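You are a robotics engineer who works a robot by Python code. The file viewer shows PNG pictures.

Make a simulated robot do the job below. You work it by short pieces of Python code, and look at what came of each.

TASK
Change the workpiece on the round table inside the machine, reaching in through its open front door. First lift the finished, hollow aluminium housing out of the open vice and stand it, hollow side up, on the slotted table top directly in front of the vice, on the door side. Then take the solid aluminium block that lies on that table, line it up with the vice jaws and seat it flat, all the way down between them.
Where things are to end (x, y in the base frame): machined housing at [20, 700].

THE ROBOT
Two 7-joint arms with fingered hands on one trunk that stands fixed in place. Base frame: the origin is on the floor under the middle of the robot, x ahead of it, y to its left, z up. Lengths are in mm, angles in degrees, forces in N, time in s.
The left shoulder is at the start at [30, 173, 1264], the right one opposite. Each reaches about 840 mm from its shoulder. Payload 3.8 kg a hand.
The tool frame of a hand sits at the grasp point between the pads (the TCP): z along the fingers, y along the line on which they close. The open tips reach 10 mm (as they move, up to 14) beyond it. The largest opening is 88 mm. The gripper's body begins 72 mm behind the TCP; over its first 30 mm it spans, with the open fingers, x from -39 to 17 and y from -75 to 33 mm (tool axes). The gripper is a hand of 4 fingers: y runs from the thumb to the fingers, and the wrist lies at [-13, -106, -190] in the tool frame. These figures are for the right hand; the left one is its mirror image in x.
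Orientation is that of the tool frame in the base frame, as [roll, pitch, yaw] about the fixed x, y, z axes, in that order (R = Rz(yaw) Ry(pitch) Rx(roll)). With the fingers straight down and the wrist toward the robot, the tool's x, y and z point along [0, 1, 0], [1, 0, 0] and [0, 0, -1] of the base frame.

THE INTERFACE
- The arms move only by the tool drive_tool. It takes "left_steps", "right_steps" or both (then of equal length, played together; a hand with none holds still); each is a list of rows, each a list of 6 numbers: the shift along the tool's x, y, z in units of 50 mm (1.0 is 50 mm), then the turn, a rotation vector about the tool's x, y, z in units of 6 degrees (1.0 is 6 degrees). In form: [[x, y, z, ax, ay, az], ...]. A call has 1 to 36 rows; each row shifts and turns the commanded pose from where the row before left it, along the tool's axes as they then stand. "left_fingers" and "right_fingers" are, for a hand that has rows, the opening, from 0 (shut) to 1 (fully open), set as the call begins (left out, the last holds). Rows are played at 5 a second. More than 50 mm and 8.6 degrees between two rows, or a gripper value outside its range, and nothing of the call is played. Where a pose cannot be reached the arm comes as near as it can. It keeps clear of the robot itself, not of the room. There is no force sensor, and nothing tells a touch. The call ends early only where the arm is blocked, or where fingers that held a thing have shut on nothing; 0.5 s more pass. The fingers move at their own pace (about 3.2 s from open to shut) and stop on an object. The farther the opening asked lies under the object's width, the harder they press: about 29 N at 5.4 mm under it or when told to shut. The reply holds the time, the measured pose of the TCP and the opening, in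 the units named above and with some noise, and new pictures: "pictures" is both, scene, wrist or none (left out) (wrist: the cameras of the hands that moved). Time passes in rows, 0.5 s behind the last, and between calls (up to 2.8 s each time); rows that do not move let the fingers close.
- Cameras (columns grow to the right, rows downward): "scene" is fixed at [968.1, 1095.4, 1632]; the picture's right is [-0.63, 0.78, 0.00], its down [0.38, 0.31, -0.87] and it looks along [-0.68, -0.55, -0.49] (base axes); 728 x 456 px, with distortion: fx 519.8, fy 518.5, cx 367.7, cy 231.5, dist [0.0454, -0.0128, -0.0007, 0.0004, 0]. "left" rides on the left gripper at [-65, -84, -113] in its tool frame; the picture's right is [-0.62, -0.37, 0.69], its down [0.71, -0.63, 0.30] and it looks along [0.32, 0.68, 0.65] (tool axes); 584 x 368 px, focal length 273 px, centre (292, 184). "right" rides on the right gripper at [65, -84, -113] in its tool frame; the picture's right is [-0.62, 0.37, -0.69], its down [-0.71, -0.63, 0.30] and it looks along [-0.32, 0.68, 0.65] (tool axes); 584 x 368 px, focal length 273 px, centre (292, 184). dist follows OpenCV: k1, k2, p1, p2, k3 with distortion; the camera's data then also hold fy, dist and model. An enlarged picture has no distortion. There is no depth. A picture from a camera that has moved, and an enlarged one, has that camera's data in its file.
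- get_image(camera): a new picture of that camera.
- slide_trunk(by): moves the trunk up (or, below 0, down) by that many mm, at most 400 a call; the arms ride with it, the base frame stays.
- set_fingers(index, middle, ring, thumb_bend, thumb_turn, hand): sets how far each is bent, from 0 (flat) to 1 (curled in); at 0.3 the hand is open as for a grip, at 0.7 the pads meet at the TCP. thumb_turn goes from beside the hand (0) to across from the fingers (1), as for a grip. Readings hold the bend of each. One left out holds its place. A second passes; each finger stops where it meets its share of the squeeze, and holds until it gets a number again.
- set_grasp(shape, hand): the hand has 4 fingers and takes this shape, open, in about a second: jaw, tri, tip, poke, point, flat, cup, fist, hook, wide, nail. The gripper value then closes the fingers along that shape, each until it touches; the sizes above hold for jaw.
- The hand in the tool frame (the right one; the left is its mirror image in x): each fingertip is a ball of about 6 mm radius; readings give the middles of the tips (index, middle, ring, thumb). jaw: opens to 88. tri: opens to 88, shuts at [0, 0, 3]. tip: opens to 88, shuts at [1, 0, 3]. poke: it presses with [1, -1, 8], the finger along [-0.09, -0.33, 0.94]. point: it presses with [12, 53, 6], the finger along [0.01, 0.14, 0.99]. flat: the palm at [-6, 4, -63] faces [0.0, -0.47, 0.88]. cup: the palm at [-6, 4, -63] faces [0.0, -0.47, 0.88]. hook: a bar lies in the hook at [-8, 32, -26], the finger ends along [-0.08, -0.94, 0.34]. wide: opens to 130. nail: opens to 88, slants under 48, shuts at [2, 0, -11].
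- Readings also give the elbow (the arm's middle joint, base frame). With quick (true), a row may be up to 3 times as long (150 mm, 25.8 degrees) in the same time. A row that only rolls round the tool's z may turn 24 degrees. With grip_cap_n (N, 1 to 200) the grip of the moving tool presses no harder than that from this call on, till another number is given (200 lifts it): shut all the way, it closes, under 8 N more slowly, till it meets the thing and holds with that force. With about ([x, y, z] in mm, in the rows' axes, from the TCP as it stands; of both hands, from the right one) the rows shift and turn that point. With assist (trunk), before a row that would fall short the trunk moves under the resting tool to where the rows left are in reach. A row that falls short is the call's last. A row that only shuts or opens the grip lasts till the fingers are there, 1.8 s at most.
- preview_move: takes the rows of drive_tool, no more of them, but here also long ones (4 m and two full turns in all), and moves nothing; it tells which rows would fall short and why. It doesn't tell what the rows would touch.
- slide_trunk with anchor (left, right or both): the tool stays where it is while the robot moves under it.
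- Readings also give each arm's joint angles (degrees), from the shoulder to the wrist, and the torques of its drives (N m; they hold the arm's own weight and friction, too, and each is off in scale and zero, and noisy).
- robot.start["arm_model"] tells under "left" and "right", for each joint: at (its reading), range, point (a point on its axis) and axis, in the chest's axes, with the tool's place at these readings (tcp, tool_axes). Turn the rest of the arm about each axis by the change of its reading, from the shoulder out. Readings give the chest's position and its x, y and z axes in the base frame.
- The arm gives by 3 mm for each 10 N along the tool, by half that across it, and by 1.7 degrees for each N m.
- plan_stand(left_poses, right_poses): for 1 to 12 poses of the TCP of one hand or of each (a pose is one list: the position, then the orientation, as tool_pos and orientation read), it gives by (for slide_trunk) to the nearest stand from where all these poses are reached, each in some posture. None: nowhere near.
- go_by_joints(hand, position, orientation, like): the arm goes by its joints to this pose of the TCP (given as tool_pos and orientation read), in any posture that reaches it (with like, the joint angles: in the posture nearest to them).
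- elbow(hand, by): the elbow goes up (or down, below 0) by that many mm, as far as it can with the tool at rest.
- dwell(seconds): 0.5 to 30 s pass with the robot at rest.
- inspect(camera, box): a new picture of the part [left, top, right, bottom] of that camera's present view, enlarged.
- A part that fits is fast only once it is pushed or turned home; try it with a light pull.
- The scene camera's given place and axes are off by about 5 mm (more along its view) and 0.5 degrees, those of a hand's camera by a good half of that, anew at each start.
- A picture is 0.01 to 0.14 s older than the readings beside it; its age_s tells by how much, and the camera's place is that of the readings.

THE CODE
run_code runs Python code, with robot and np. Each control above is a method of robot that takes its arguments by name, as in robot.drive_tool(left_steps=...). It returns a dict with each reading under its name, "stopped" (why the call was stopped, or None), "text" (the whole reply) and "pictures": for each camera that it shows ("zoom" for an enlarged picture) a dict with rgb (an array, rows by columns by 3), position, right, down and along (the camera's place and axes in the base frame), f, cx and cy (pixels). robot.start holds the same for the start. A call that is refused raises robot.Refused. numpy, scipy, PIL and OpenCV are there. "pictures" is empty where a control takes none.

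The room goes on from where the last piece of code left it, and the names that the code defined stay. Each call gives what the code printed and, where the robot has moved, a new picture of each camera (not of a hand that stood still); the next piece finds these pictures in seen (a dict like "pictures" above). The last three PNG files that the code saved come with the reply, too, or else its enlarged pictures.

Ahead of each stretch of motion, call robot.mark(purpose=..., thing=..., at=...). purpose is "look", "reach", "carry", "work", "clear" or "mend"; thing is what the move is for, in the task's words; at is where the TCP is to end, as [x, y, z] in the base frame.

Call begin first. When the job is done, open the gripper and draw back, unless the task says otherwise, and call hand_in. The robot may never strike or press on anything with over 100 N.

Request:
begin()

```text
The code runs in /workdir/runs/start0.
clock: 0.0
left_tool_pos: [258.4, 401.3, 1334.2]
left_orientation: [-180.0, -0.1, 90.0]
left_opening: 87.9
left_shape: jaw
left_bend: [0.3, 0.3, 0.3, 0.3, 0.97]
left_fingertips: [[-5.1, 49.7, 1.5], [9.6, 50.3, 3.1], [22.9, 49.9, 0.4], [0.5, -49.5, 1.6]]
left_joint angles: [24.3, -28.6, -13.7, 119.6, 3.8, 48.1, -47.0]
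left_joint torques: [0.01, -1.96, 2.29, -5.46, 0.4, -0.25, 0.01]
left_elbow: [-84.9, 237.6, 1561.1]
right_tool_pos: [544.8, 55.1, 1344.5]
right_orientation: [179.9, 0.0, 90.0]
right_opening: 87.4
right_shape: jaw
right_bend: [0.3, 0.3, 0.3, 0.3, 0.97]
right_fingertips: [[5.0, 49.0, 2.3], [-8.9, 50.0, 2.7], [-23.2, 49.8, 0.1], [0.0, -50.5, 1.0]]
right_joint angles: [-21.8, 36.4, 23.1, 74.5, 121.8, -63.1, -123.9]
right_joint torques: [-4.08, -11.97, 3.21, -4.97, -0.36, 0.33, 0.08]
right_elbow: [229.7, -168.9, 1523.4]
trunk travel left (down, up): [-271.0, 319.0]
chest position: [0.1, -0.1, 1263.6]
chest axes: [[1.0, 0.0, -0.0002], [0.0, 1.0, -0.0001], [0.0002, 0.0001, 1.0]]
at 0 s; pictures: scene, right, left
```

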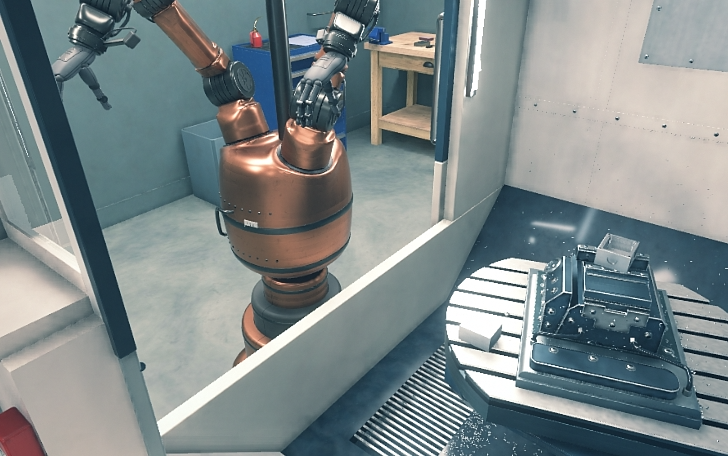

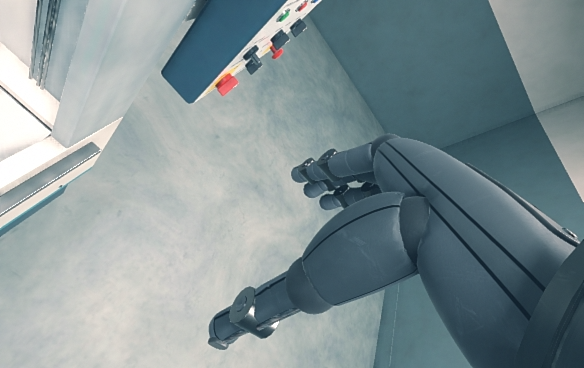

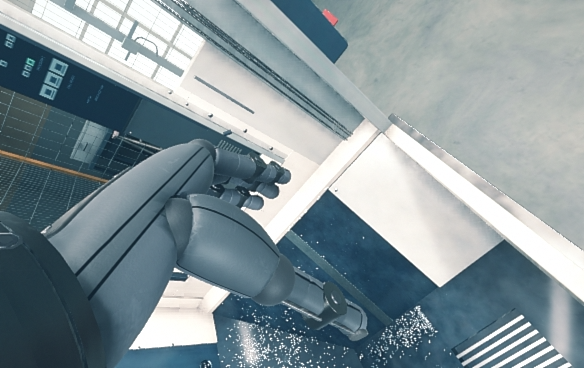

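```python
import json
from PIL import Image
print(robot.start.keys())
print(json.dumps(robot.start["arm_model"], default=lambda o: o.tolist() if hasattr(o,'tolist') else str(o)))
for k,v in robot.start['pictures'].items():
    print(k,{a:b for a,b in v.items() if a!='rgb'})
z=robot.inspect(camera='scene',box=[430,210,728,440])
print(z['text'])
print({a:b for a,b in z['pictures']['zoom'].items() if a!='rgb'}, z['pictures']['zoom']['rgb'].shape)
z1=z['pictures']['zoom']
z2=robot.inspect(camera='scene',box=[560,220,680,310])['pictures']['zoom']
z3=robot.inspect(camera='scene',box=[435,295,545,375])['pictures']['zoom']
```

```text
dict_keys(['stopped', 'text', 'clock', 'left_tool_pos', 'left_orientation', 'left_opening', 'left_shape', 'left_bend', 'left_fingertips', 'left_joint angles', 'left_joint torques', 'left_elbow', 'right_tool_pos', 'right_orientation', 'right_opening', 'right_shape', 'right_bend', 'right_fingertips', 'right_joint angles', 'right_joint torques', 'right_elbow', 'trunk travel left (down, up)', 'chest position', 'chest axes', 'pictures', 'arm_model'])
{"left": {"at": [24.26, -28.64, -13.68, 119.58, 3.82, 48.06, -46.99], "range": [[-129.0, 129.0], [-84.0, 118.0], [-147.0, 147.0], [2.0, 147.0], [-164.0, 164.0], [-115.0, 115.0], [-172.0, 172.0]], "point": [[29.8, 119.1, -148.3], [29.8, 173.3, 0.3], [-12.5, 184.5, 86.6], [-87.0, 235.2, 296.5], [-11.7, 302.7, 306.5], [151.7, 412.8, 260.3], [193.8, 412.8, 204.4]], "axis": [[-0.0002, 0.3428, 0.9394], [-0.4109, 0.8564, -0.3126], [0.4372, -0.1158, -0.8919], [-0.5884, 0.7132, -0.381], [-0.8073, -0.5441, 0.2284], [-0.5842, 0.6821, -0.4398], [-0.6017, -0.0003, 0.7987]], "slides": [false, false, false, false, false, false, false], "tcp": [257.6, 400.3, 70.5], "tool_axes": [[-0.0002, 1.0, 0.0003], [1.0, 0.0002, -0.0001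], [-0.0001, 0.0003, -1.0]]}, "right": {"at": [-21.77, 36.43, 23.09, 74.52, 121.79, -63.11, -123.91], "range": [[-129.0, 129.0], [-84.0, 118.0], [-147.0, 147.0], [2.0, 147.0], [-164.0, 164.0], [-115.0, 115.0], [-172.0, 172.0]], "point": [[29.8, -119.3, -148.3], [29.8, -173.6, 0.3], [83.1, -180.2, 80.7], [226.8, -167.9, 257.9], [304.3, -107.2, 283.2], [439.7, 42.6, 270.8], [481.9, 42.6, 214.9]], "axis": [[0.0002, 0.343, -0.9394], [-0.3709, 0.8724, 0.3185], [0.5514, -0.0691, 0.8314], [-0.6343, 0.6126, 0.4716], [0.6694, 0.7403, -0.0615], [0.6629, -0.5579, 0.4993], [0.6018, 0.0004, -0.7986]], "slides": [false, false, false, false, false, false, false], "tcp": [545.6, 55.3, 81.0], "tool_axes": [[-0.0001, 1.0, 0.0003], [1.0, 0.0001, 0.0], [0.0, 0.0003, -1.0]]}}
scene {'position': array([ 968.1, 1095.4, 1632. ]), 'right': array([-0.6282,  0.778 ,  0.    ]), 'down': array([ 0.3832,  0.3094, -0.8703]), 'along': array([-0.6772, -0.5467, -0.4925]), 'f': 519.8, 'cx': 367.7, 'cy': 231.5, 'fy': 518.5, 'dist': array([ 0.0454, -0.0128, -0.0007,  0.0004,  0.    ]), 'model': 'radial', 'age_s': 0.074}
right {'position': array([ 461.2,  121.1, 1457.7]), 'right': array([ 0.3681, -0.6219,  0.6912]), 'down': array([-0.6311, -0.7131, -0.3055]), 'along': array([ 0.6828, -0.3237, -0.655 ]), 'f': 273.1, 'cx': 292.0, 'cy': 184.0, 'age_s': 0.045}
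left {'position': array([ 175.5,  336.3, 1447.3]), 'right': array([-0.3685, -0.6199, -0.6928]), 'down': array([-0.63  ,  0.7145, -0.3042]), 'along': array([ 0.6836,  0.3243, -0.6539]), 'f': 273.1, 'cx': 292.0, 'cy': 184.0, 'age_s': 0.024}
1.98 times; it has an f, cx and cy of its own
{'position': array([ 968.1, 1095.4, 1632. ]), 'right': array([-0.6282,  0.778 ,  0.    ]), 'down': array([ 0.3832,  0.3094, -0.8703]), 'along': array([-0.6772, -0.5467, -0.4925]), 'f': 1028.5, 'cx': -7.8, 'cy': 42.5, 'age_s': 0.074} (453, 728, 3)
at 0 s; pictures: 002_zoom.png, 003_zoom.png, 004_zoom.png
```

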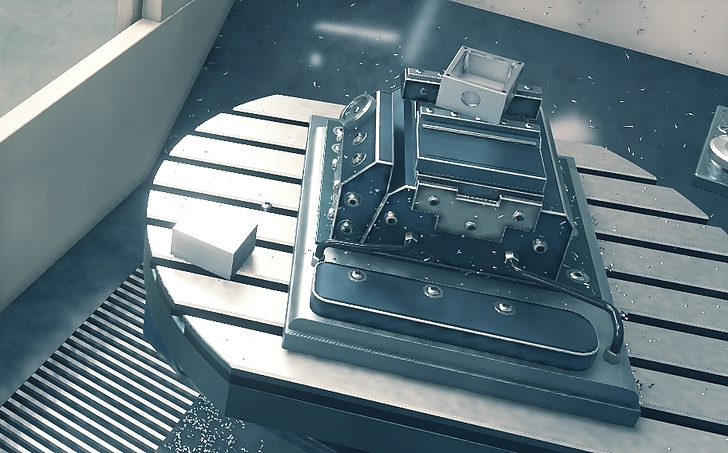

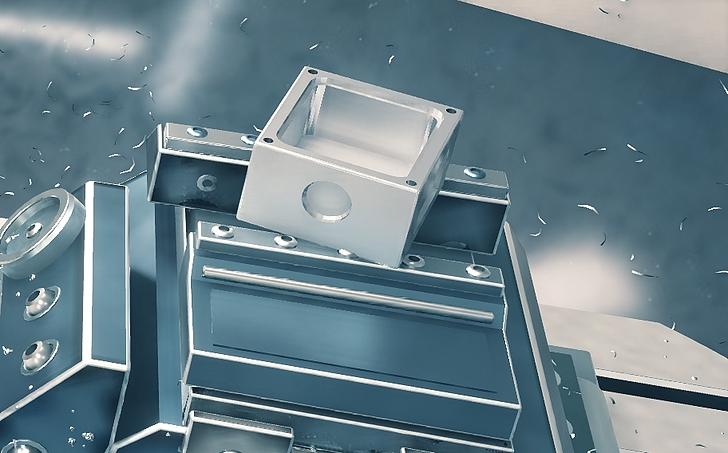

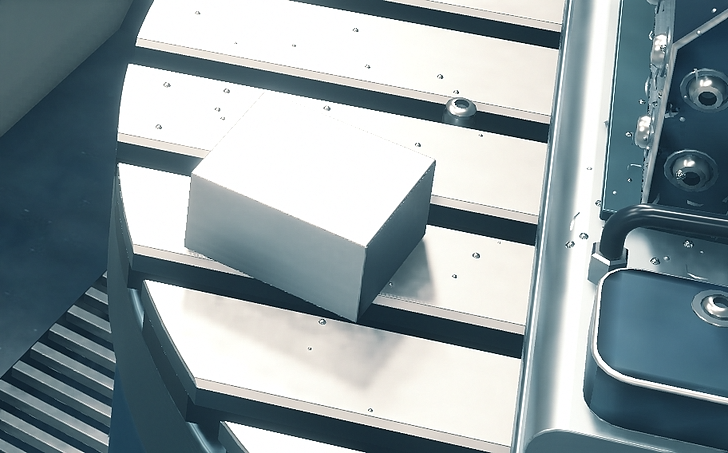

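```python
def ray(p,u,v):
    x=(u-p['cx'])/p['f']; y=(v-p['cy'])/p.get('fy',p['f'])
    if 'dist' in p:
        import cv2
        K=np.array([[p['f'],0,p['cx']],[0,p['fy'],p['cy']],[0,0,1]])
        x,y=cv2.undistortPoints(np.array([[[u,v]]],float),K,np.array(p['dist']))[0,0]
    d=np.array(p['along'])+x*np.array(p['right'])+y*np.array(p['down'])
    return np.array(p['position'],float),d/np.linalg.norm(d)
def onplane(p,u,v,val,ax=2):
    o,d=ray(p,u,v); return o+d*(val-o[ax])/d[ax]
def proj(p,X):
    X=np.array(X,float)-p['position']
    x=X@p['right']/(X@p['along']); y=X@p['down']/(X@p['along'])
    if 'dist' in p:
        k1,k2,p1,p2,k3=p['dist']; r2=x*x+y*y
        x,y=x*(1+k1*r2+k2*r2*r2)+2*p1*x*y+p2*(r2+2*x*x), y*(1+k1*r2+k2*r2*r2)+p1*(r2+2*y*y)+2*p2*x*y
    return np.array([p['cx']+p['f']*x,p['cy']+p.get('fy',p['f'])*y]).T
def tri(obs):
    A=np.zeros((3,3));b=np.zeros(3)
    for p,u,v in obs:
        o,d=ray(p,u,v);M=np.eye(3)-np.outer(d,d);A+=M;b+=M@o
    X=np.linalg.solve(A,b)
    return X,[np.round(proj(p,X)-[u,v],1) for p,u,v in obs]
np.set_printoptions(precision=1,suppress=True)
S0=robot.get_image(camera='scene')['pictures']['scene']
L0=robot.get_image(camera='left')['pictures']['left']
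R0=robot.get_image(camera='right')['pictures']['right']
Image.fromarray(S0['rgb']).resize((1456,912),Image.LANCZOS).save('s.png')
Image.fromarray(L0['rgb']).resize((1168,736),Image.LANCZOS).save('l.png')
for h in [800,850,900,950,1000,1050]:
    print(h,[onplane(z3,u,v,h) for u,v in [(185,246),(357,321),(424,237)]], proj(S0,[20,700,h]))
```

```text
800 [array([ 91.4, 663.7, 800. ]), array([ 87.1, 741.4, 800. ]), array([ 23. , 739.3, 800. ])] [486.2 329.3]
850 [array([144.1, 689.6, 850. ]), array([140.1, 762.7, 850. ]), array([ 79.8, 760.7, 850. ])] [488.5 313. ]
900 [array([196.8, 715.6, 900. ]), array([193. , 783.9, 900. ]), array([136.6, 782.1, 900. ])] [490.9 296.1]
950 [array([249.5, 741.5, 950. ]), array([245.9, 805.2, 950. ]), array([193.4, 803.5, 950. ])] [493.4 278.5]
1000 [array([ 302.1,  767.4, 1000. ]), array([ 298.9,  826.5, 1000. ]), array([ 250.2,  824.9, 1000. ])] [496.1 260.1]
1050 [array([ 354.8,  793.4, 1050. ]), array([ 351.8,  847.8, 1050. ]), array([ 307. ,  846.3, 1050. ])] [498.9 241. ]
at 0 s; pictures: s.png, l.png
```

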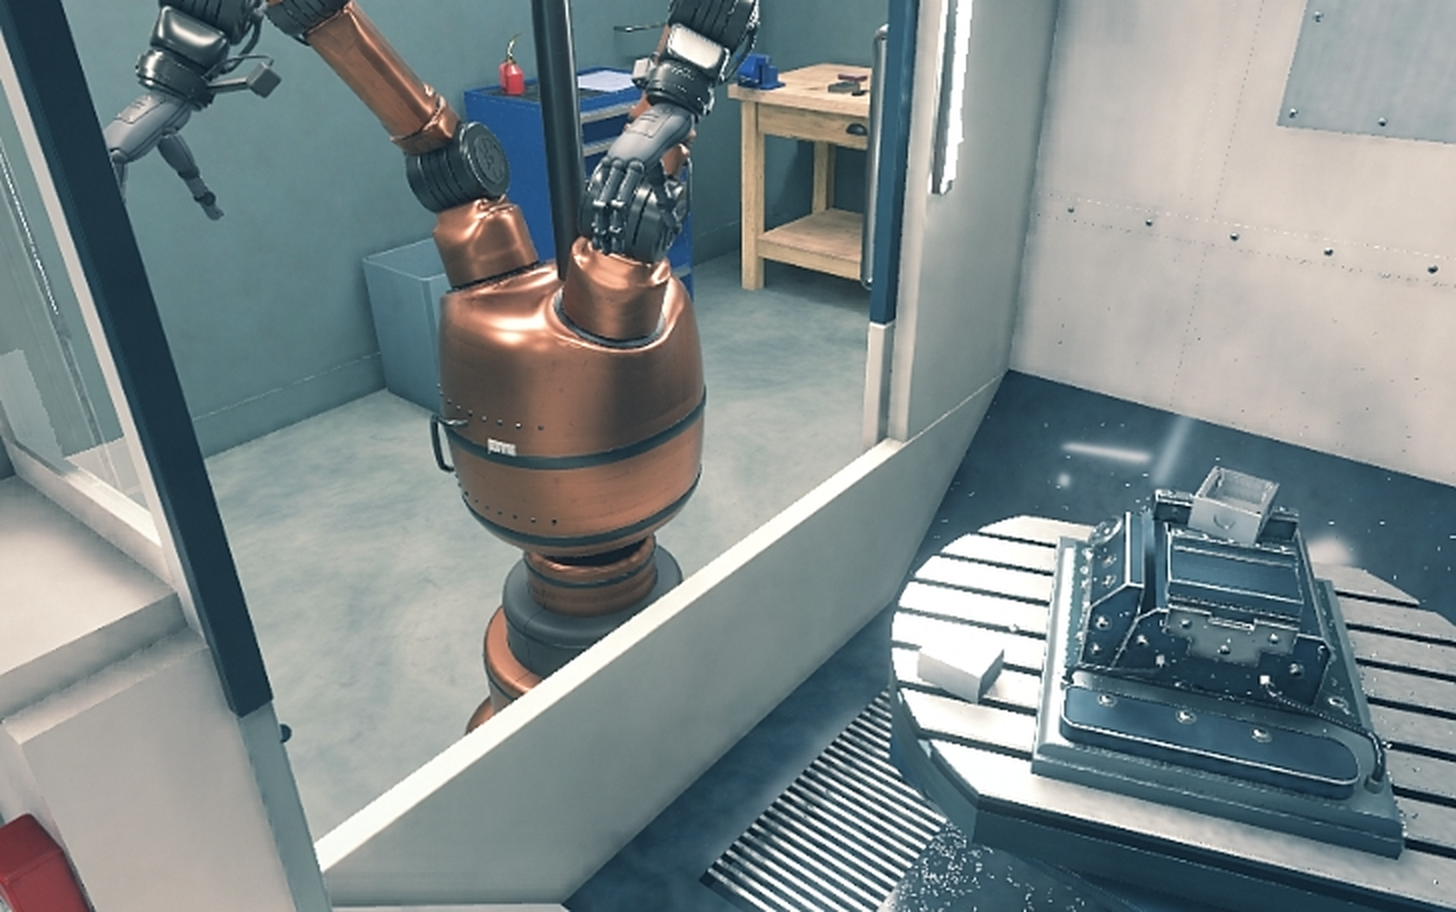

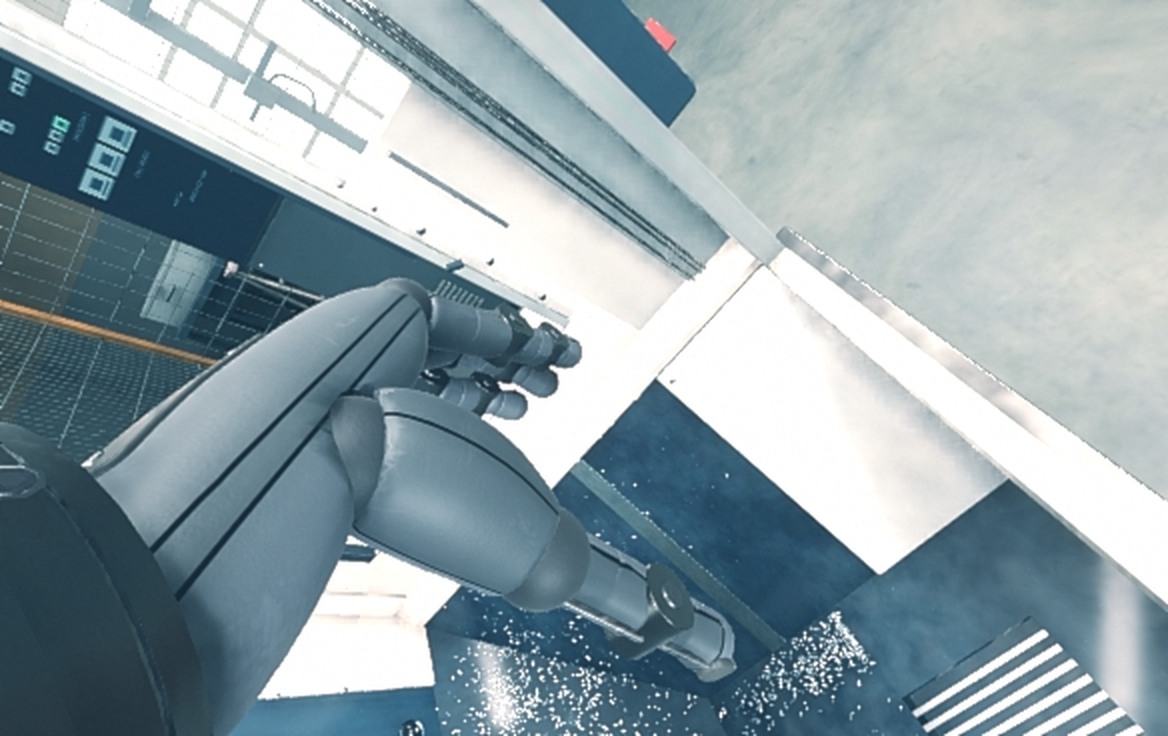

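```python
print('grate',tri([(S0,350,441),(L0,515,308.5)]))
print('floor corner',tri([(S0,283,452.5),(L0,439,287.5)]))
# sill inner-top edge : line along x; intersect planes
def planeof(p,a,b):
    o,d1=ray(p,*a);o,d2=ray(p,*b);n=np.cross(d1,d2);n/=np.linalg.norm(n);return n,n@o
n1,c1=planeof(S0,(163,436),(450,221)); n2,c2=planeof(L0,(385,133),(583,307))
print(np.round(np.cross(n1,n2),3)*100)
for x in (-300,0,500):
    print(x,np.linalg.solve(np.array([n1,n2,[1,0,0]]),[c1,c2,x]))
top=[(306,66),(464,110),(419,193),(254,143)]
for h in [950,1000,1020,1040,1060,1080,1100]:
    P=np.array([onplane(z2,u,v,h) for u,v in top]); print(h,P.mean(0),[round(np.linalg.norm(P[i]-P[i-1]),1) for i in range(4)],P[:,:2].ravel())
```

```text
grate (array([246.2, 446.9, 418.5]), [array([-0.8,  0.1]), array([0. , 0.9])])
floor corner (array([415. , 487.5, 593.7]), [array([30.8, -5.2]), array([ -2. , -26.7])])
[64.8 -1.2 -3.1]
-300 [-300.   338.9  793.5]
0 [  0.  333.3 779.4]
500 [500.  323.9 755.7]
950 [-312.4  874.9  950. ] [np.float64(96.0), np.float64(77.0), np.float64(97.2), np.float64(77.4)] [-358.6  834.1 -362.7  911.  -265.6  916.  -262.7  838.6]
1000 [-218.5  891.1 1000. ] [np.float64(89.0), np.float64(71.4), np.float64(90.0), np.float64(71.7)] [-261.4  853.3 -265.1  924.5 -175.2  929.1 -172.5  857.4]
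1020 [-181.   897.6 1020. ] [np.float64(86.1), np.float64(69.1), np.float64(87.2), np.float64(69.4)] [-222.5  860.9 -226.1  930.  -139.   934.4 -136.4  865. ]
1040 [-143.4  904.  1040. ] [np.float64(83.3), np.float64(66.9), np.float64(84.3), np.float64(67.2)] [-183.6  868.6 -187.   935.4 -102.8  939.6 -100.3  872.5]
1060 [-105.9  910.5 1060. ] [np.float64(80.5), np.float64(64.6), np.float64(81.5), np.float64(64.9)] [-144.6  876.3 -148.   940.8  -66.6  944.9  -64.2  880. ]
1080 [ -68.3  917.  1080. ] [np.float64(77.7), np.float64(62.3), np.float64(78.6), np.float64(62.6)] [-105.7  883.9 -109.   946.2  -30.5  950.2  -28.1  887.6]
1100 [ -30.8  923.4 1100. ] [np.float64(74.9), np.float64(60.1), np.float64(75.8), np.float64(60.4)] [-66.8 891.6 -70.  951.6   5.7 955.4   8.  895.1]
at 0 s; pictures: none, as the robot has not moved
```

```python
def save(p,name,s=2):
    im=Image.fromarray(p['rgb']); im.resize((im.width*s,im.height*s),Image.BICUBIC).save(name)
ZH=robot.inspect(camera='scene',box=[570,225,660,285])['pictures']['zoom']; save(ZH,'zh.png')
ZB=robot.inspect(camera='scene',box=[445,305,520,357])['pictures']['zoom']; save(ZB,'zb.png')
ZT=robot.inspect(camera='scene',box=[435,240,615,360])['pictures']['zoom']; save(ZT,'zt.png')
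print(ZH['f'],ZB['f'],ZT['f'])
```

```text
3942.9 4530.1 1964.8
at 0 s; pictures: zh.png, zb.png, zt.png
```

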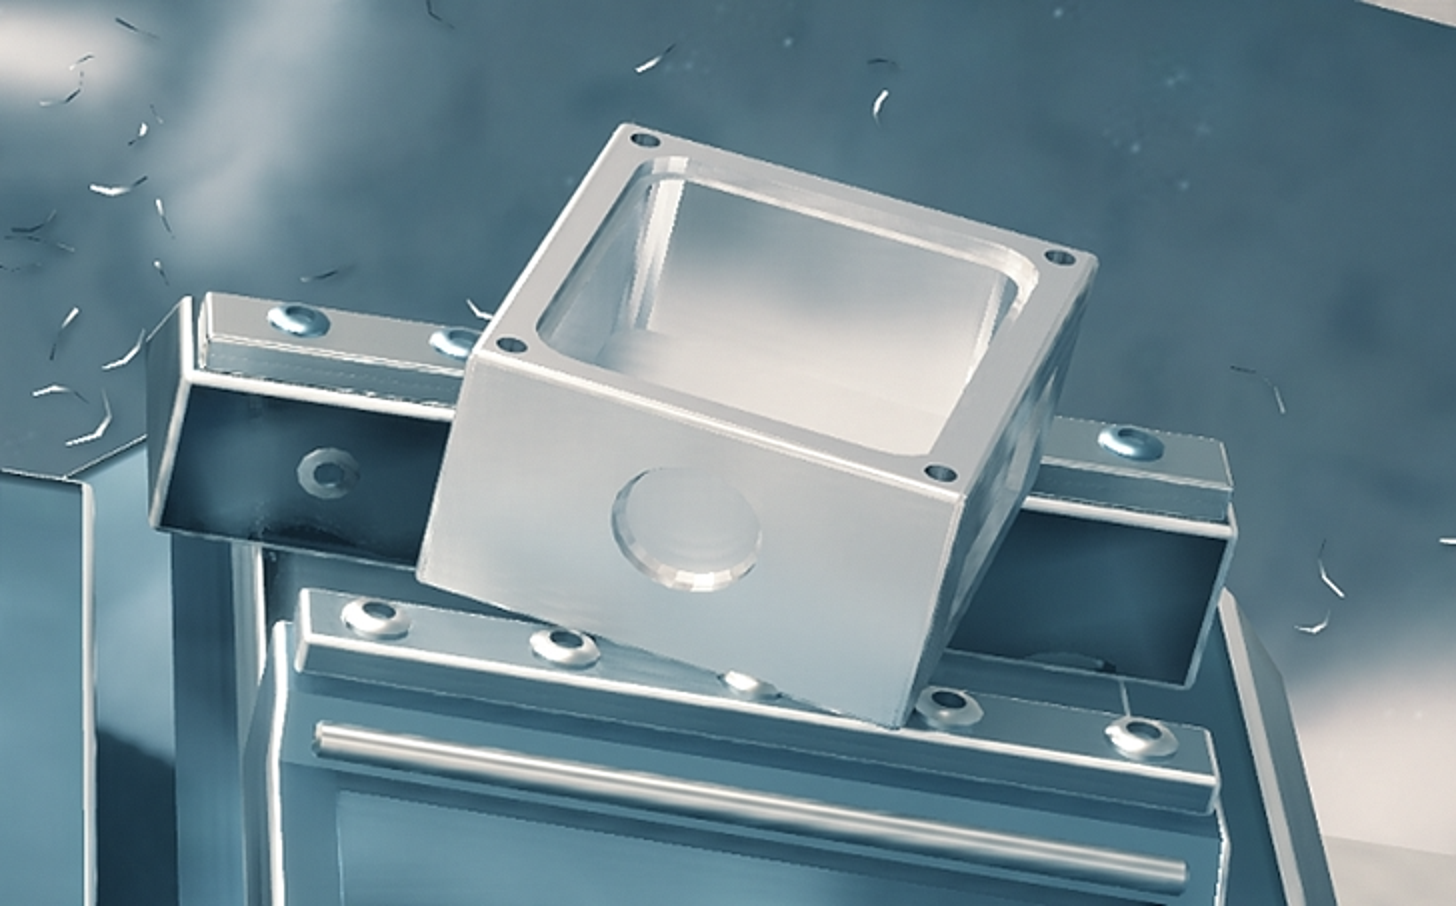

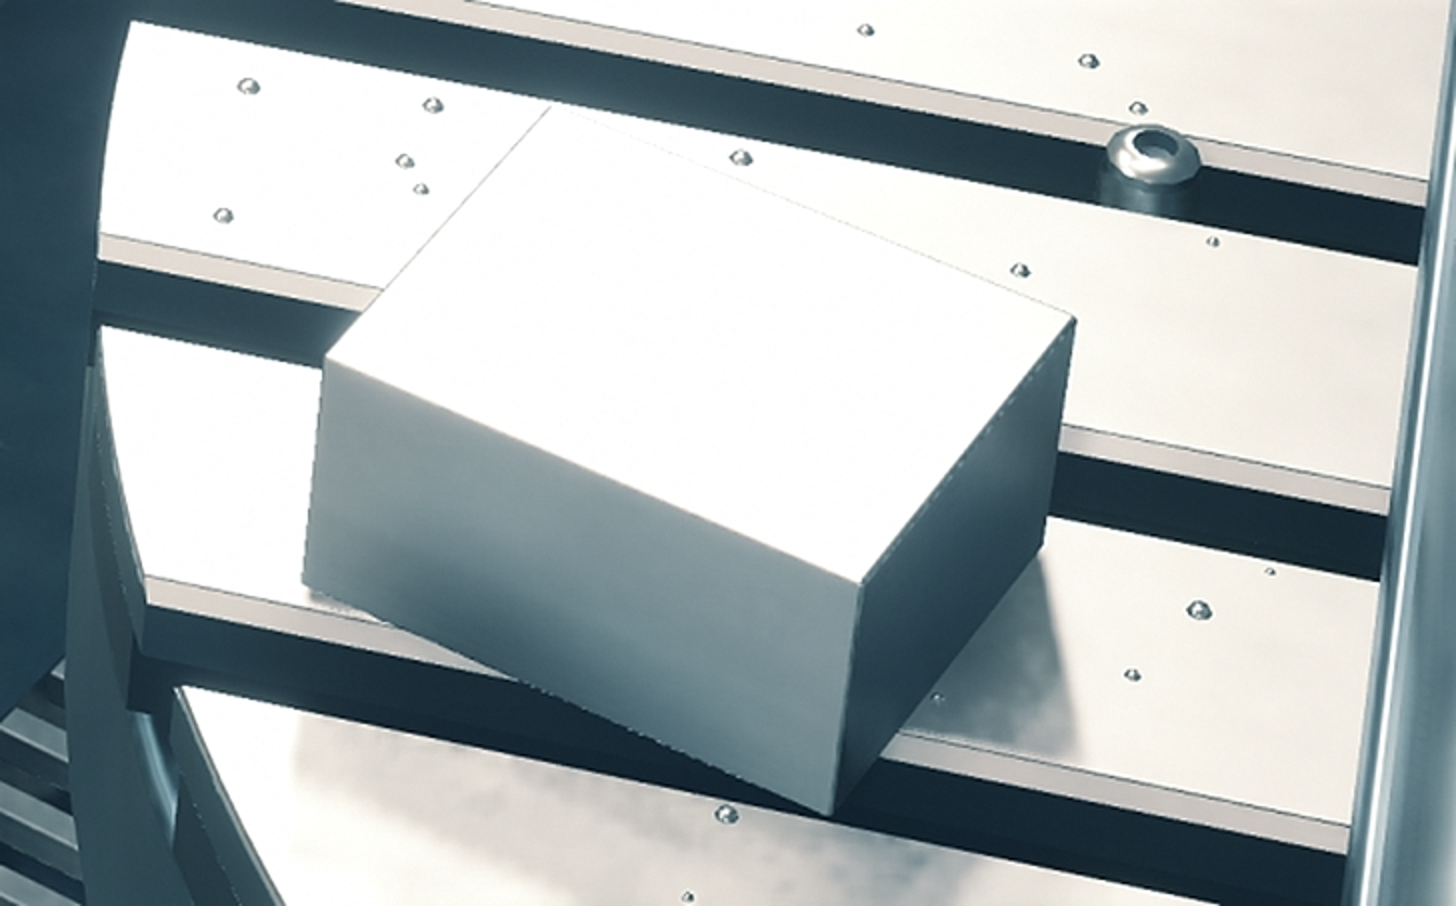

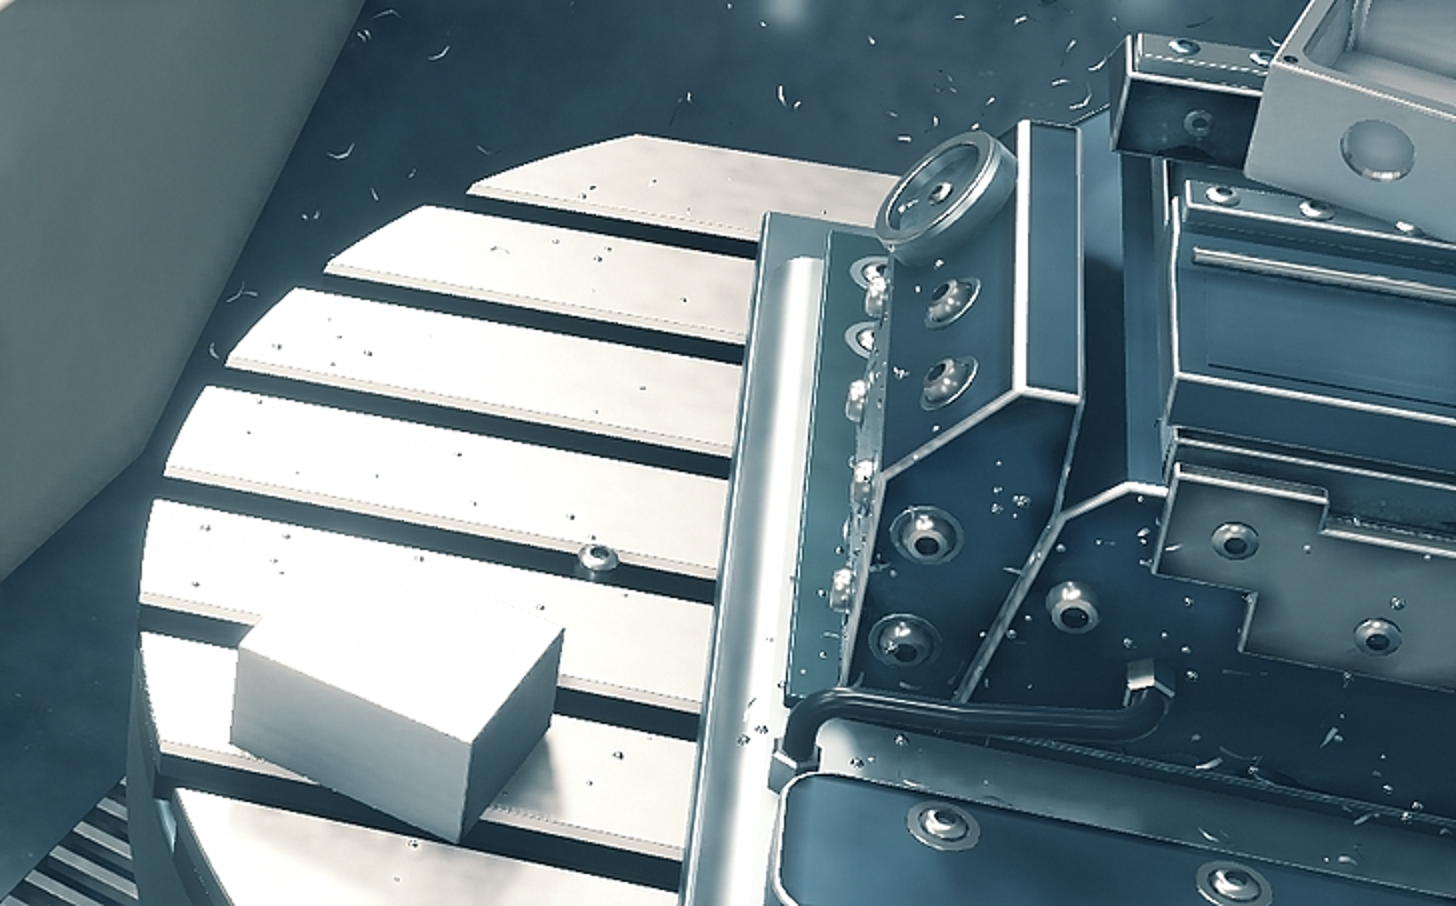

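```python
from scipy.optimize import least_squares
from scipy.spatial.transform import Rotation as Rot
def yawline(p,a,b,h=1000,s=2):
    A=onplane(p,a[0]/s,a[1]/s,h);B=onplane(p,b[0]/s,b[1]/s,h);d=B-A
    return round(np.degrees(np.arctan2(d[1],d[0])),1),A,B,round(np.linalg.norm(d),1)
print('sill',yawline(S0,(326,872),(900,442),800))
print('slot',yawline(ZB,(131,20),(1416,265),840))
print('slot',yawline(ZT,(155,500),(712,604),840))
print('base plate edge',yawline(ZT,(765,213),(680,900),850))
print('near bar',yawline(ZH,(300,637),(1213,779),1055))
print('near bar back',yawline(ZH,(303,590),(1211,728),1055))
print('far bar',yawline(ZH,(208,335),(1230,490),1055))
print('far bar back',yawline(ZH,(208,293),(1225,440),1055))
def fitbox(p,pts,ztop,s=2,free=True):
    def f(q):
        R=Rot.from_euler('xyz',[q[6]*free,q[7]*free,q[2]],degrees=True).as_matrix()
        return np.concatenate([proj(p,np.array([q[0],q[1],ztop])+R@(np.array(k)*[q[3]/2,q[4]/2,q[5]]))-np.array(v)/s for k,v in pts.items()])
    r=least_squares(f,[0,900,0,70,60,40,0,0]);return r.x,r.fun
HP={(-1,-1,0):(622,121),(-1,1,0):(1101,255),(1,1,0):(962,497),(1,-1,0):(470,354),(1,-1,-1):(416,579),(1,1,-1):(902,729)}
BP={(-1,-1,0):(552,104),(-1,1,0):(1076,318),(1,1,0):(861,584),(1,-1,0):(326,357),(1,-1,-1):(303,583),(1,1,-1):(831,817),(-1,1,-1):(1042,545)}
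for fr in (True,False):
    print(fitbox(ZH,HP,1100,free=fr)); print(fitbox(ZB,BP,880,free=fr))
```

```text
sill (np.float64(-178.7), array([684.9, 366.4, 800. ]), array([-405.9,  342.2,  800. ]), np.float64(1091.1))
slot (np.float64(111.1), array([ 45.6, 604.7, 840. ]), array([-17.8, 769.5, 840. ]), np.float64(176.5))
slot (np.float64(111.4), array([ 45.9, 605. , 840. ]), array([-18.5, 769.1, 840. ]), np.float64(176.3))
base plate edge (np.float64(20.3), array([-224.1,  694.3,  850. ]), array([122., 822., 850.]), np.float64(369.0))
near bar (np.float64(111.5), array([  14.3,  884.7, 1055. ]), array([ -26.3,  987.7, 1055. ]), np.float64(110.7))
near bar back (np.float64(111.7), array([   2.5,  881.1, 1055. ]), array([ -38.7,  984.4, 1055. ]), np.float64(111.2))
far bar (np.float64(110.9), array([ -55.2,  847.9, 1055. ]), array([-102.1,  970.9, 1055. ]), np.float64(131.7))
far bar back (np.float64(111.6), array([ -66.7,  843.8, 1055. ]), array([-115.4,  966.9, 1055. ]), np.float64(132.4))
(array([-31. , 923.3,   2. ,  68.6,  60.5,  35.8,   0.6,   2.7]), array([ 0.3,  0.5, -0.4, -0.5,  0.6,  0.6, -0.8, -0.7,  0.6,  0. , -0.4,
        0. ]))
(array([103. , 720.8,   2.2,  63.1,  74.2,  37.9,   0.5,   0.5]), array([ 0. ,  0.5, -0.1, -0.3,  0.4,  0.5, -0.3, -0.7,  0.3,  0.2, -0.3,
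       -0.1,  0.1, -0.1]))
(array([-31.1, 923.4,   2.9,  74.7,  60.3,  34.7,   0. ,   0. ]), array([ 0.9,  0.4, -1.1, -0.4,  2.1,  1.2,  0.4, -0.6, -1. , -0.6, -1.3,
       -0.1]))
(array([ 102.9,  720.9, -897.4,  -63.8,  -74. ,   37.7,    0. ,    0. ]), array([ 0.4,  0.1,  0.2, -0.1,  1.5,  1.1,  0.5, -0.7, -0.5, -0.2, -0.9,
        0.1, -1.2, -0.4]))
at 0 s; pictures: none, as the robot has not moved
```

```python
from scipy.spatial.transform import Slerp
last=robot.start
def Rof(o): return Rot.from_euler('xyz',o,degrees=True)
def cur(): return np.array(last['left_tool_pos'],float),Rof(last['left_orientation'])
def down(yaw,tilt=0):
    # tool y points along base heading (90+yaw); tilt>0 swings the fingers forward (toward tool +y)
    return Rof([180,0,180+yaw])*Rot.from_euler('x',-tilt,degrees=True)
def rows_from(poses,p0=None,R0=None):
    if p0 is None: p0,R0=cur()
    rows=[]
    for p,R in poses:
        rows.append(list(R0.inv().apply(np.array(p)-p0)/50)+list((R0.inv()*R).as_rotvec(degrees=True)/6))
        p0,R0=np.array(p,float),R
    return [[float(x) for x in r] for r in rows]
def seg(p0,R0,p1,R1,step=35,ang=7):
    p0=np.array(p0,float);p1=np.array(p1,float)
    n=int(max(1,np.ceil(np.linalg.norm(p1-p0)/step),np.ceil(np.degrees((R0.inv()*R1).magnitude())/ang)))
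    sl=Slerp([0,1],Rot.concatenate([R0,R1]))
    return [(p0+(p1-p0)*t,sl(t)) for t in np.linspace(0,1,n+1)[1:]]
def show(r):
    for k in ['stopped','clock','left_tool_pos','left_orientation','left_opening','left_bend','left_fingertips','left_joint angles','left_joint torques','left_elbow','chest position']: print(k,r.get(k))
def camat(p,R):
    return dict(position=np.array(p)+R.apply([-65,-84,-113]),right=R.apply([-0.62,-0.37,0.69]),down=R.apply([0.71,-0.63,0.30]),along=R.apply([0.32,0.68,0.65]),f=273,cx=292,cy=184)
for p,y in [((130,620,1290),0),((100,680,1280),0),((80,720,1270),0),((50,780,1250),0),((130,620,1290),-15)]:
    c=camat(p,down(y)); print(p,y,[proj(c,X) for X in [(-31,923,1100),(103,720,880),(20,700,842)]])
p0,Rc=cur()
P=seg(p0,Rc,(110,660,1290),down(2))+seg((110,660,1290),down(2),(-31,923,1180),down(2))+seg((-31,923,1180),down(2),(-31,923,1085),down(2))
print(len(P)); print(robot.preview_move(left_steps=rows_from(P))['text'])
print(robot.plan_stand(left_poses=[[-31,923,1180,180,0,-178],[-31,923,1085,180,0,-178],[20,700,860,180,0,-170],[103,720,860,180,0,-178],[-31,923,1050,180,0,-159],[-31,923,1150,180,0,-159]])['text'])
```

```text
(130, 620, 1290) 0 [array([253.9, 187.9]), array([422.1, 242.7]), array([403.8, 281.1])]
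(100, 680, 1280) 0 [array([268.8, 196.1]), array([460.2, 258.7]), array([436.6, 300.5])]
(80, 720, 1270) 0 [array([279.4, 202.2]), array([491.1, 271.8]), array([462.7, 316.2])]
(50, 780, 1250) 0 [array([297.1, 213. ]), array([551., 297.]), array([511.6, 346.5])]
(130, 620, 1290) -15 [array([239.4, 232.3]), array([415.5, 256. ]), array([407.7, 300.8])]
27
left hand would fall short: row 23, 24 (row 23: the arm is stretched; short by 8.0 mm and 0.0 degrees; no clear posture reaches the last pose from here; it does with the tool turned by [30.0, 1.0, 0.0] degrees about the base axes; with assist the robot looks for a place from which the rows are in reach)
left fingertips at the last pose, as now bent (base frame): [[-29.0, 971.0, 1082.0], [-43.0, 971.0, 1081.0], [-57.0, 971.0, 1084.0], [-30.0, 872.0, 1083.0]]
by: None
at 0 s; pictures: scene
```

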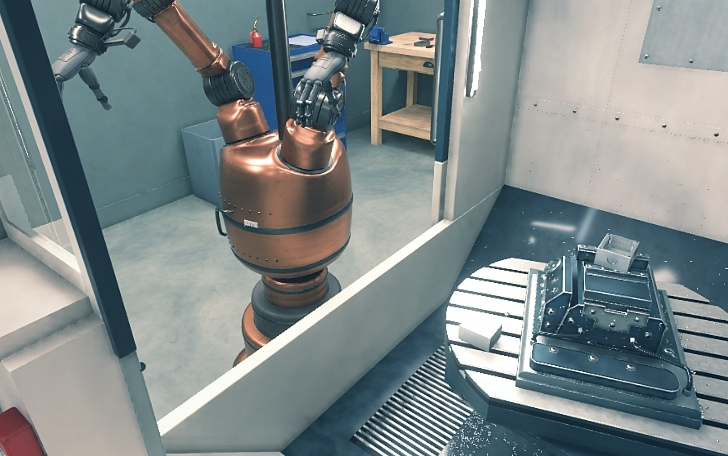

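```python
AM=robot.start['arm_model']['left']
def fk(q,chest=(0,0,1263.6)):
    R=np.eye(3);t=np.zeros(3);pts=[]
    for i in range(7):
        p=np.array(AM['point'][i]);a=np.array(AM['axis'][i]);a=a/np.linalg.norm(a)
        pts.append(R@p+t+chest)
        Ri=Rot.from_rotvec(a*np.radians(q[i]-AM['at'][i])).as_matrix()
        t=R@(p-Ri@p)+t;R=R@Ri
    return R@np.array(AM['tcp'])+t+chest,R@np.array(AM['tool_axes']).T,np.array(pts)
lo,hi=np.array(AM['range']).T
def ik(p,R,q0,chest=(0,0,1263.6)):
    def f(q):
        t,M,_=fk(q,chest);return np.r_[t-p,Rot.from_matrix(M@R.as_matrix().T).as_rotvec(degrees=True)*5,(q-q0)*0.005]
    r=least_squares(f,np.clip(q0,lo+1,hi-1),bounds=(lo,hi));return r.x,np.linalg.norm(r.fun[:6])
q=np.array(AM['at'])
for e in [2,10,20,30,40,50,60]:
    qq=q.copy();qq[3]=e;pts=fk(qq)[2];print(e,np.linalg.norm(pts[5]-pts[1]))
for tilt in [0,5,10,15,20]:
    qq=q.copy()
    for p,R in seg(p0,Rc,(110,660,1290),down(2,tilt)): qq,e=ik(p,R,qq)
    print('tilt',tilt)
    for p,y in [((-31,923,1150),2),((-31,923,1085),2),((20,700,860),10),((103,720,860),2),((-31,923,1050),21)]:
        q2,e=ik(np.array(p),down(y,tilt),qq);print('  ',p,q2,round(e,1),fk(q2)[2][3])
for p,y in [((130,620,1290),0),((100,680,1260),0),((80,720,1240),0),((130,620,1290),-15)]:
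    c=camat(p,down(y,10)); print(p,y,[proj(c,X) for X in [(-31,923,1100),(103,720,880),(20,700,842)]])
```

```text
2 621.1636600617662
10 623.8494257672997
20 622.9391277439018
30 617.2953469151157
40 606.9612434343401
50 592.0158665861851
60 572.5735899004472
tilt 0
   (-31, 923, 1150) [97.2 57.4  3.3 13.1  2.2 50.1 -5. ] 22.6 [  -4.7  493.9 1299.8]
   (-31, 923, 1085) [ 98.8  63.5  19.9  13.1 -15.3  45.   -2.7] 19.3 [  -4.9  495.8 1267.4]
   (20, 700, 860) [ 77.4  53.4 -18.3  95.   -2.7 -22.8  23.4] 0.0 [  79.5  488.  1325.2]
   (103, 720, 860) [ 68.3  55.8 -21.3  88.5  -2.5 -17.9  23.6] 0.0 [ 123.4  479.5 1316.2]
   (-31, 923, 1050) [ 91.7  66.4 -13.9  13.1   0.9  43.7  22.9] 19.8 [  12.3  496.9 1249.7]
tilt 5
   (-31, 923, 1150) [ 99.1  58.3  18.   13.1 -12.3  46.3  -3.4] 8.6 [  -5.5  494.1 1296.8]
   (-31, 923, 1085) [ 99.7  64.5  26.6  13.1 -21.8  41.1  -2.3] 5.9 [  -5.7  495.8 1263.7]
   (20, 700, 860) [ 123.8   66.1   49.    97.6 -153.6   44.7  124.1] 0.0 [-117.   462.4 1274.9]
   (103, 720, 860) [ 69.7  55.8 -18.2  91.4   6.2 -26.   13.8] 0.0 [ 118.6  481.1 1315. ]
   (-31, 923, 1050) [ 93.8  67.    9.   13.1 -27.5  40.6  29.7] 7.5 [  14.9  496.8 1245.6]
tilt 10
   (-31, 923, 1150) [104.7  52.9  30.3  28.7 -26.3  34.5   2.9] 0.0 [ -22.6  486.4 1330.9]
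   (-31, 923, 1085) [104.6  57.6  29.3  31.6 -28.5  27.1   5. ] 0.0 [ -25.9  490.3 1304.4]
   (20, 700, 860) [ 126.9   71.    53.6   99.6 -161.7   51.7  123.9] 0.0 [-134.8  452.6 1252.3]
   (103, 720, 860) [ 116.3   70.6   52.2   93.6 -158.6   48.9  120.2] 0.0 [ -82.9  476.9 1245.3]
   (-31, 923, 1050) [ 94.3  61.1   8.8  27.5 -38.6  30.2  41.9] 0.0 [  12.6  496.9 1279.1]
tilt 15
   (-31, 923, 1150) [105.8  46.8  23.2  42.8 -20.6  20.7   4.7] 0.0 [ -26.9  477.1 1362.5]
   (-31, 923, 1085) [104.2  52.4  20.1  43.5 -20.4  14.    5.6] 0.0 [ -26.1  485.7 1331.2]
   (20, 700, 860) [ 106.6   58.3   24.3  100.4 -164.    51.5  155.3] 9.1 [ -39.3  488.2 1300.1]
   (103, 720, 860) [ 92.2  57.7  14.4  95.2  14.5 -46.7 -18.8] 0.0 [  27.6  495.8 1298.7]
   (-31, 923, 1050) [ 108.1   63.7   55.7   40.1   76.6  -36.6 -111.7] 0.0 [ -35.   490.7 1281. ]
tilt 20
   (-31, 923, 1150) [102.6  43.1  12.2  51.5  -0.1   9.2  -7.8] 0.0 [ -16.6  472.5 1380.2]
   (-31, 923, 1085) [ 116.9   57.1   52.3   51.2   85.7  -16.  -124.9] 0.0 [ -73.   475.7 1320.8]
   (20, 700, 860) [105.   59.9  20.6 101.6   9.3 -58.8 -17.8] 0.0 [ -34.8  490.2 1289.7]
   (103, 720, 860) [ 97.1  61.   21.2  96.1  11.  -55.  -22.6] 0.0 [   5.8  496.3 1281.8]
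   (-31, 923, 1050) [105.5  58.1  38.   47.6  72.7 -29.9 -91.5] 0.0 [ -26.4  490.3 1304.1]
(130, 620, 1290) 0 [array([278.8, 207.4]), array([455.2, 277.8]), array([434.4, 320.3])]
(100, 680, 1260) 0 [array([283.2, 211.4]), array([494. , 296.1]), array([466.8, 344.7])]
(80, 720, 1240) 0 [array([286.9, 214.8]), array([529.4, 312.7]), array([495.5, 366.3])]
(130, 620, 1290) -15 [array([261.4, 250.7]), array([447.4, 292.1]), array([438.6, 343.4])]
at 0 s; pictures: none, as the robot has not moved
```

```python
from scipy.interpolate import PchipInterpolator
def path(wps,step=40,ang=7.5,start=None,ease=True):
    p0,R0=start if start is not None else cur()
    ps=np.array([p0]+[np.array(w[0],float) for w in wps]);Rs=[R0]+[w[1] for w in wps]
    d=[max(np.linalg.norm(ps[i+1]-ps[i])/step,np.degrees((Rs[i].inv()*Rs[i+1]).magnitude())/ang,1e-3) for i in range(len(wps))]
    s=np.r_[0,np.cumsum(d)]
    ip=PchipInterpolator(s,ps);sl=Slerp(s,Rot.concatenate(Rs))
    n=int(np.ceil(s[-1]))+(2 if ease else 0)
    w=np.ones(n)
    if ease and n>=4: w[0]=w[-1]=0.35;w[1]=w[-2]=0.75
    elif ease: w[0]=w[-1]=0.6
    ts=np.clip(np.cumsum(w)/w.sum()*s[-1],0,s[-1])
    return [(ip(t),sl(t)) for t in ts]
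def go(P,**kw):
    global last
    last=robot.drive_tool(left_steps=rows_from(P),**kw); show(last); return last
P=path([((95,690,1280),down(2,10))])
print(len(P),robot.preview_move(left_steps=rows_from(P))['text'])
robot.mark(purpose='reach',thing='machined housing',at=[95,690,1280])
go(P)
```

```text
15 every row is in reach
left fingertips at the last pose, as now bent (base frame): [[98.0, 738.0, 1286.0], [84.0, 739.0, 1285.0], [70.0, 738.0, 1288.0], [96.0, 640.0, 1270.0]]
stopped None
clock 3.7
left_tool_pos [93.9, 688.8, 1278.6]
left_orientation [170.2, -0.1, -178.0]
left_opening 87.9
left_bend [0.3, 0.3, 0.3, 0.3, 0.97]
left_fingertips [[-5.1, 49.7, 1.5], [9.6, 50.3, 3.1], [22.9, 49.9, 0.4], [0.5, -49.5, 1.6]]
left_joint angles [102.9, -6.9, 21.5, 107.2, -32.9, 15.4, 39.0]
left_joint torques [-0.69, -9.67, 0.01, -5.4, 0.08, -0.5, 0.0]
left_elbow [45.2, 281.8, 1568.0]
chest position [0.2, -0.0, 1263.6]
at 4 s; pictures: scene, left
```

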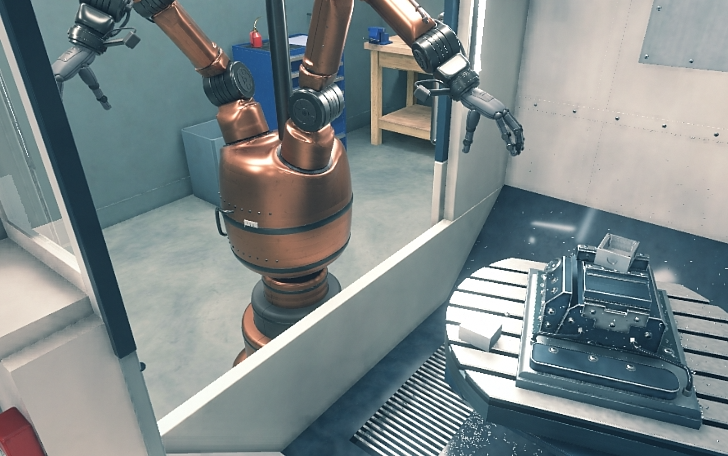

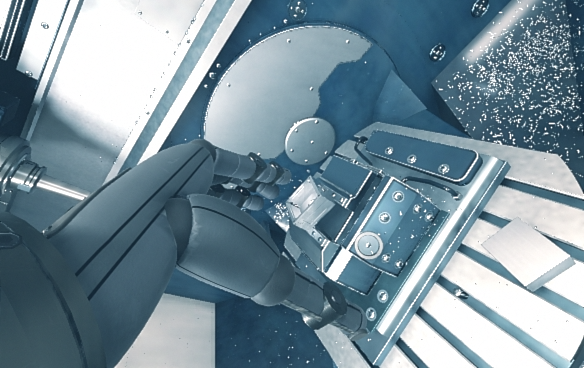

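```python
L1=seen['left'];S1=seen['scene'];st1=last
LH=robot.inspect(camera='left',box=[265,165,385,255])['pictures']['zoom']; save(LH,'lh.png')
LB=robot.inspect(camera='left',box=[440,205,584,310])['pictures']['zoom']; save(LB,'lb.png')
LV=robot.inspect(camera='left',box=[250,110,584,368])['pictures']['zoom']; save(LV,'lv.png')
print(LH['rgb'].shape,{a:b for a,b in LH.items() if a!='rgb'})
```

```text
(368, 584, 3) {'position': array([ 164.9,  589.9, 1376.2]), 'right': array([ 0.6, -0.2, -0.7]), 'down': array([-0.7, -0.6, -0.4]), 'along': array([-0.4,  0.8, -0.5]), 'f': 1116.7, 'cx': 157.1, 'cy': 77.7, 'age_s': 0.029}
at 4 s; pictures: lh.png, lb.png, lv.png
```

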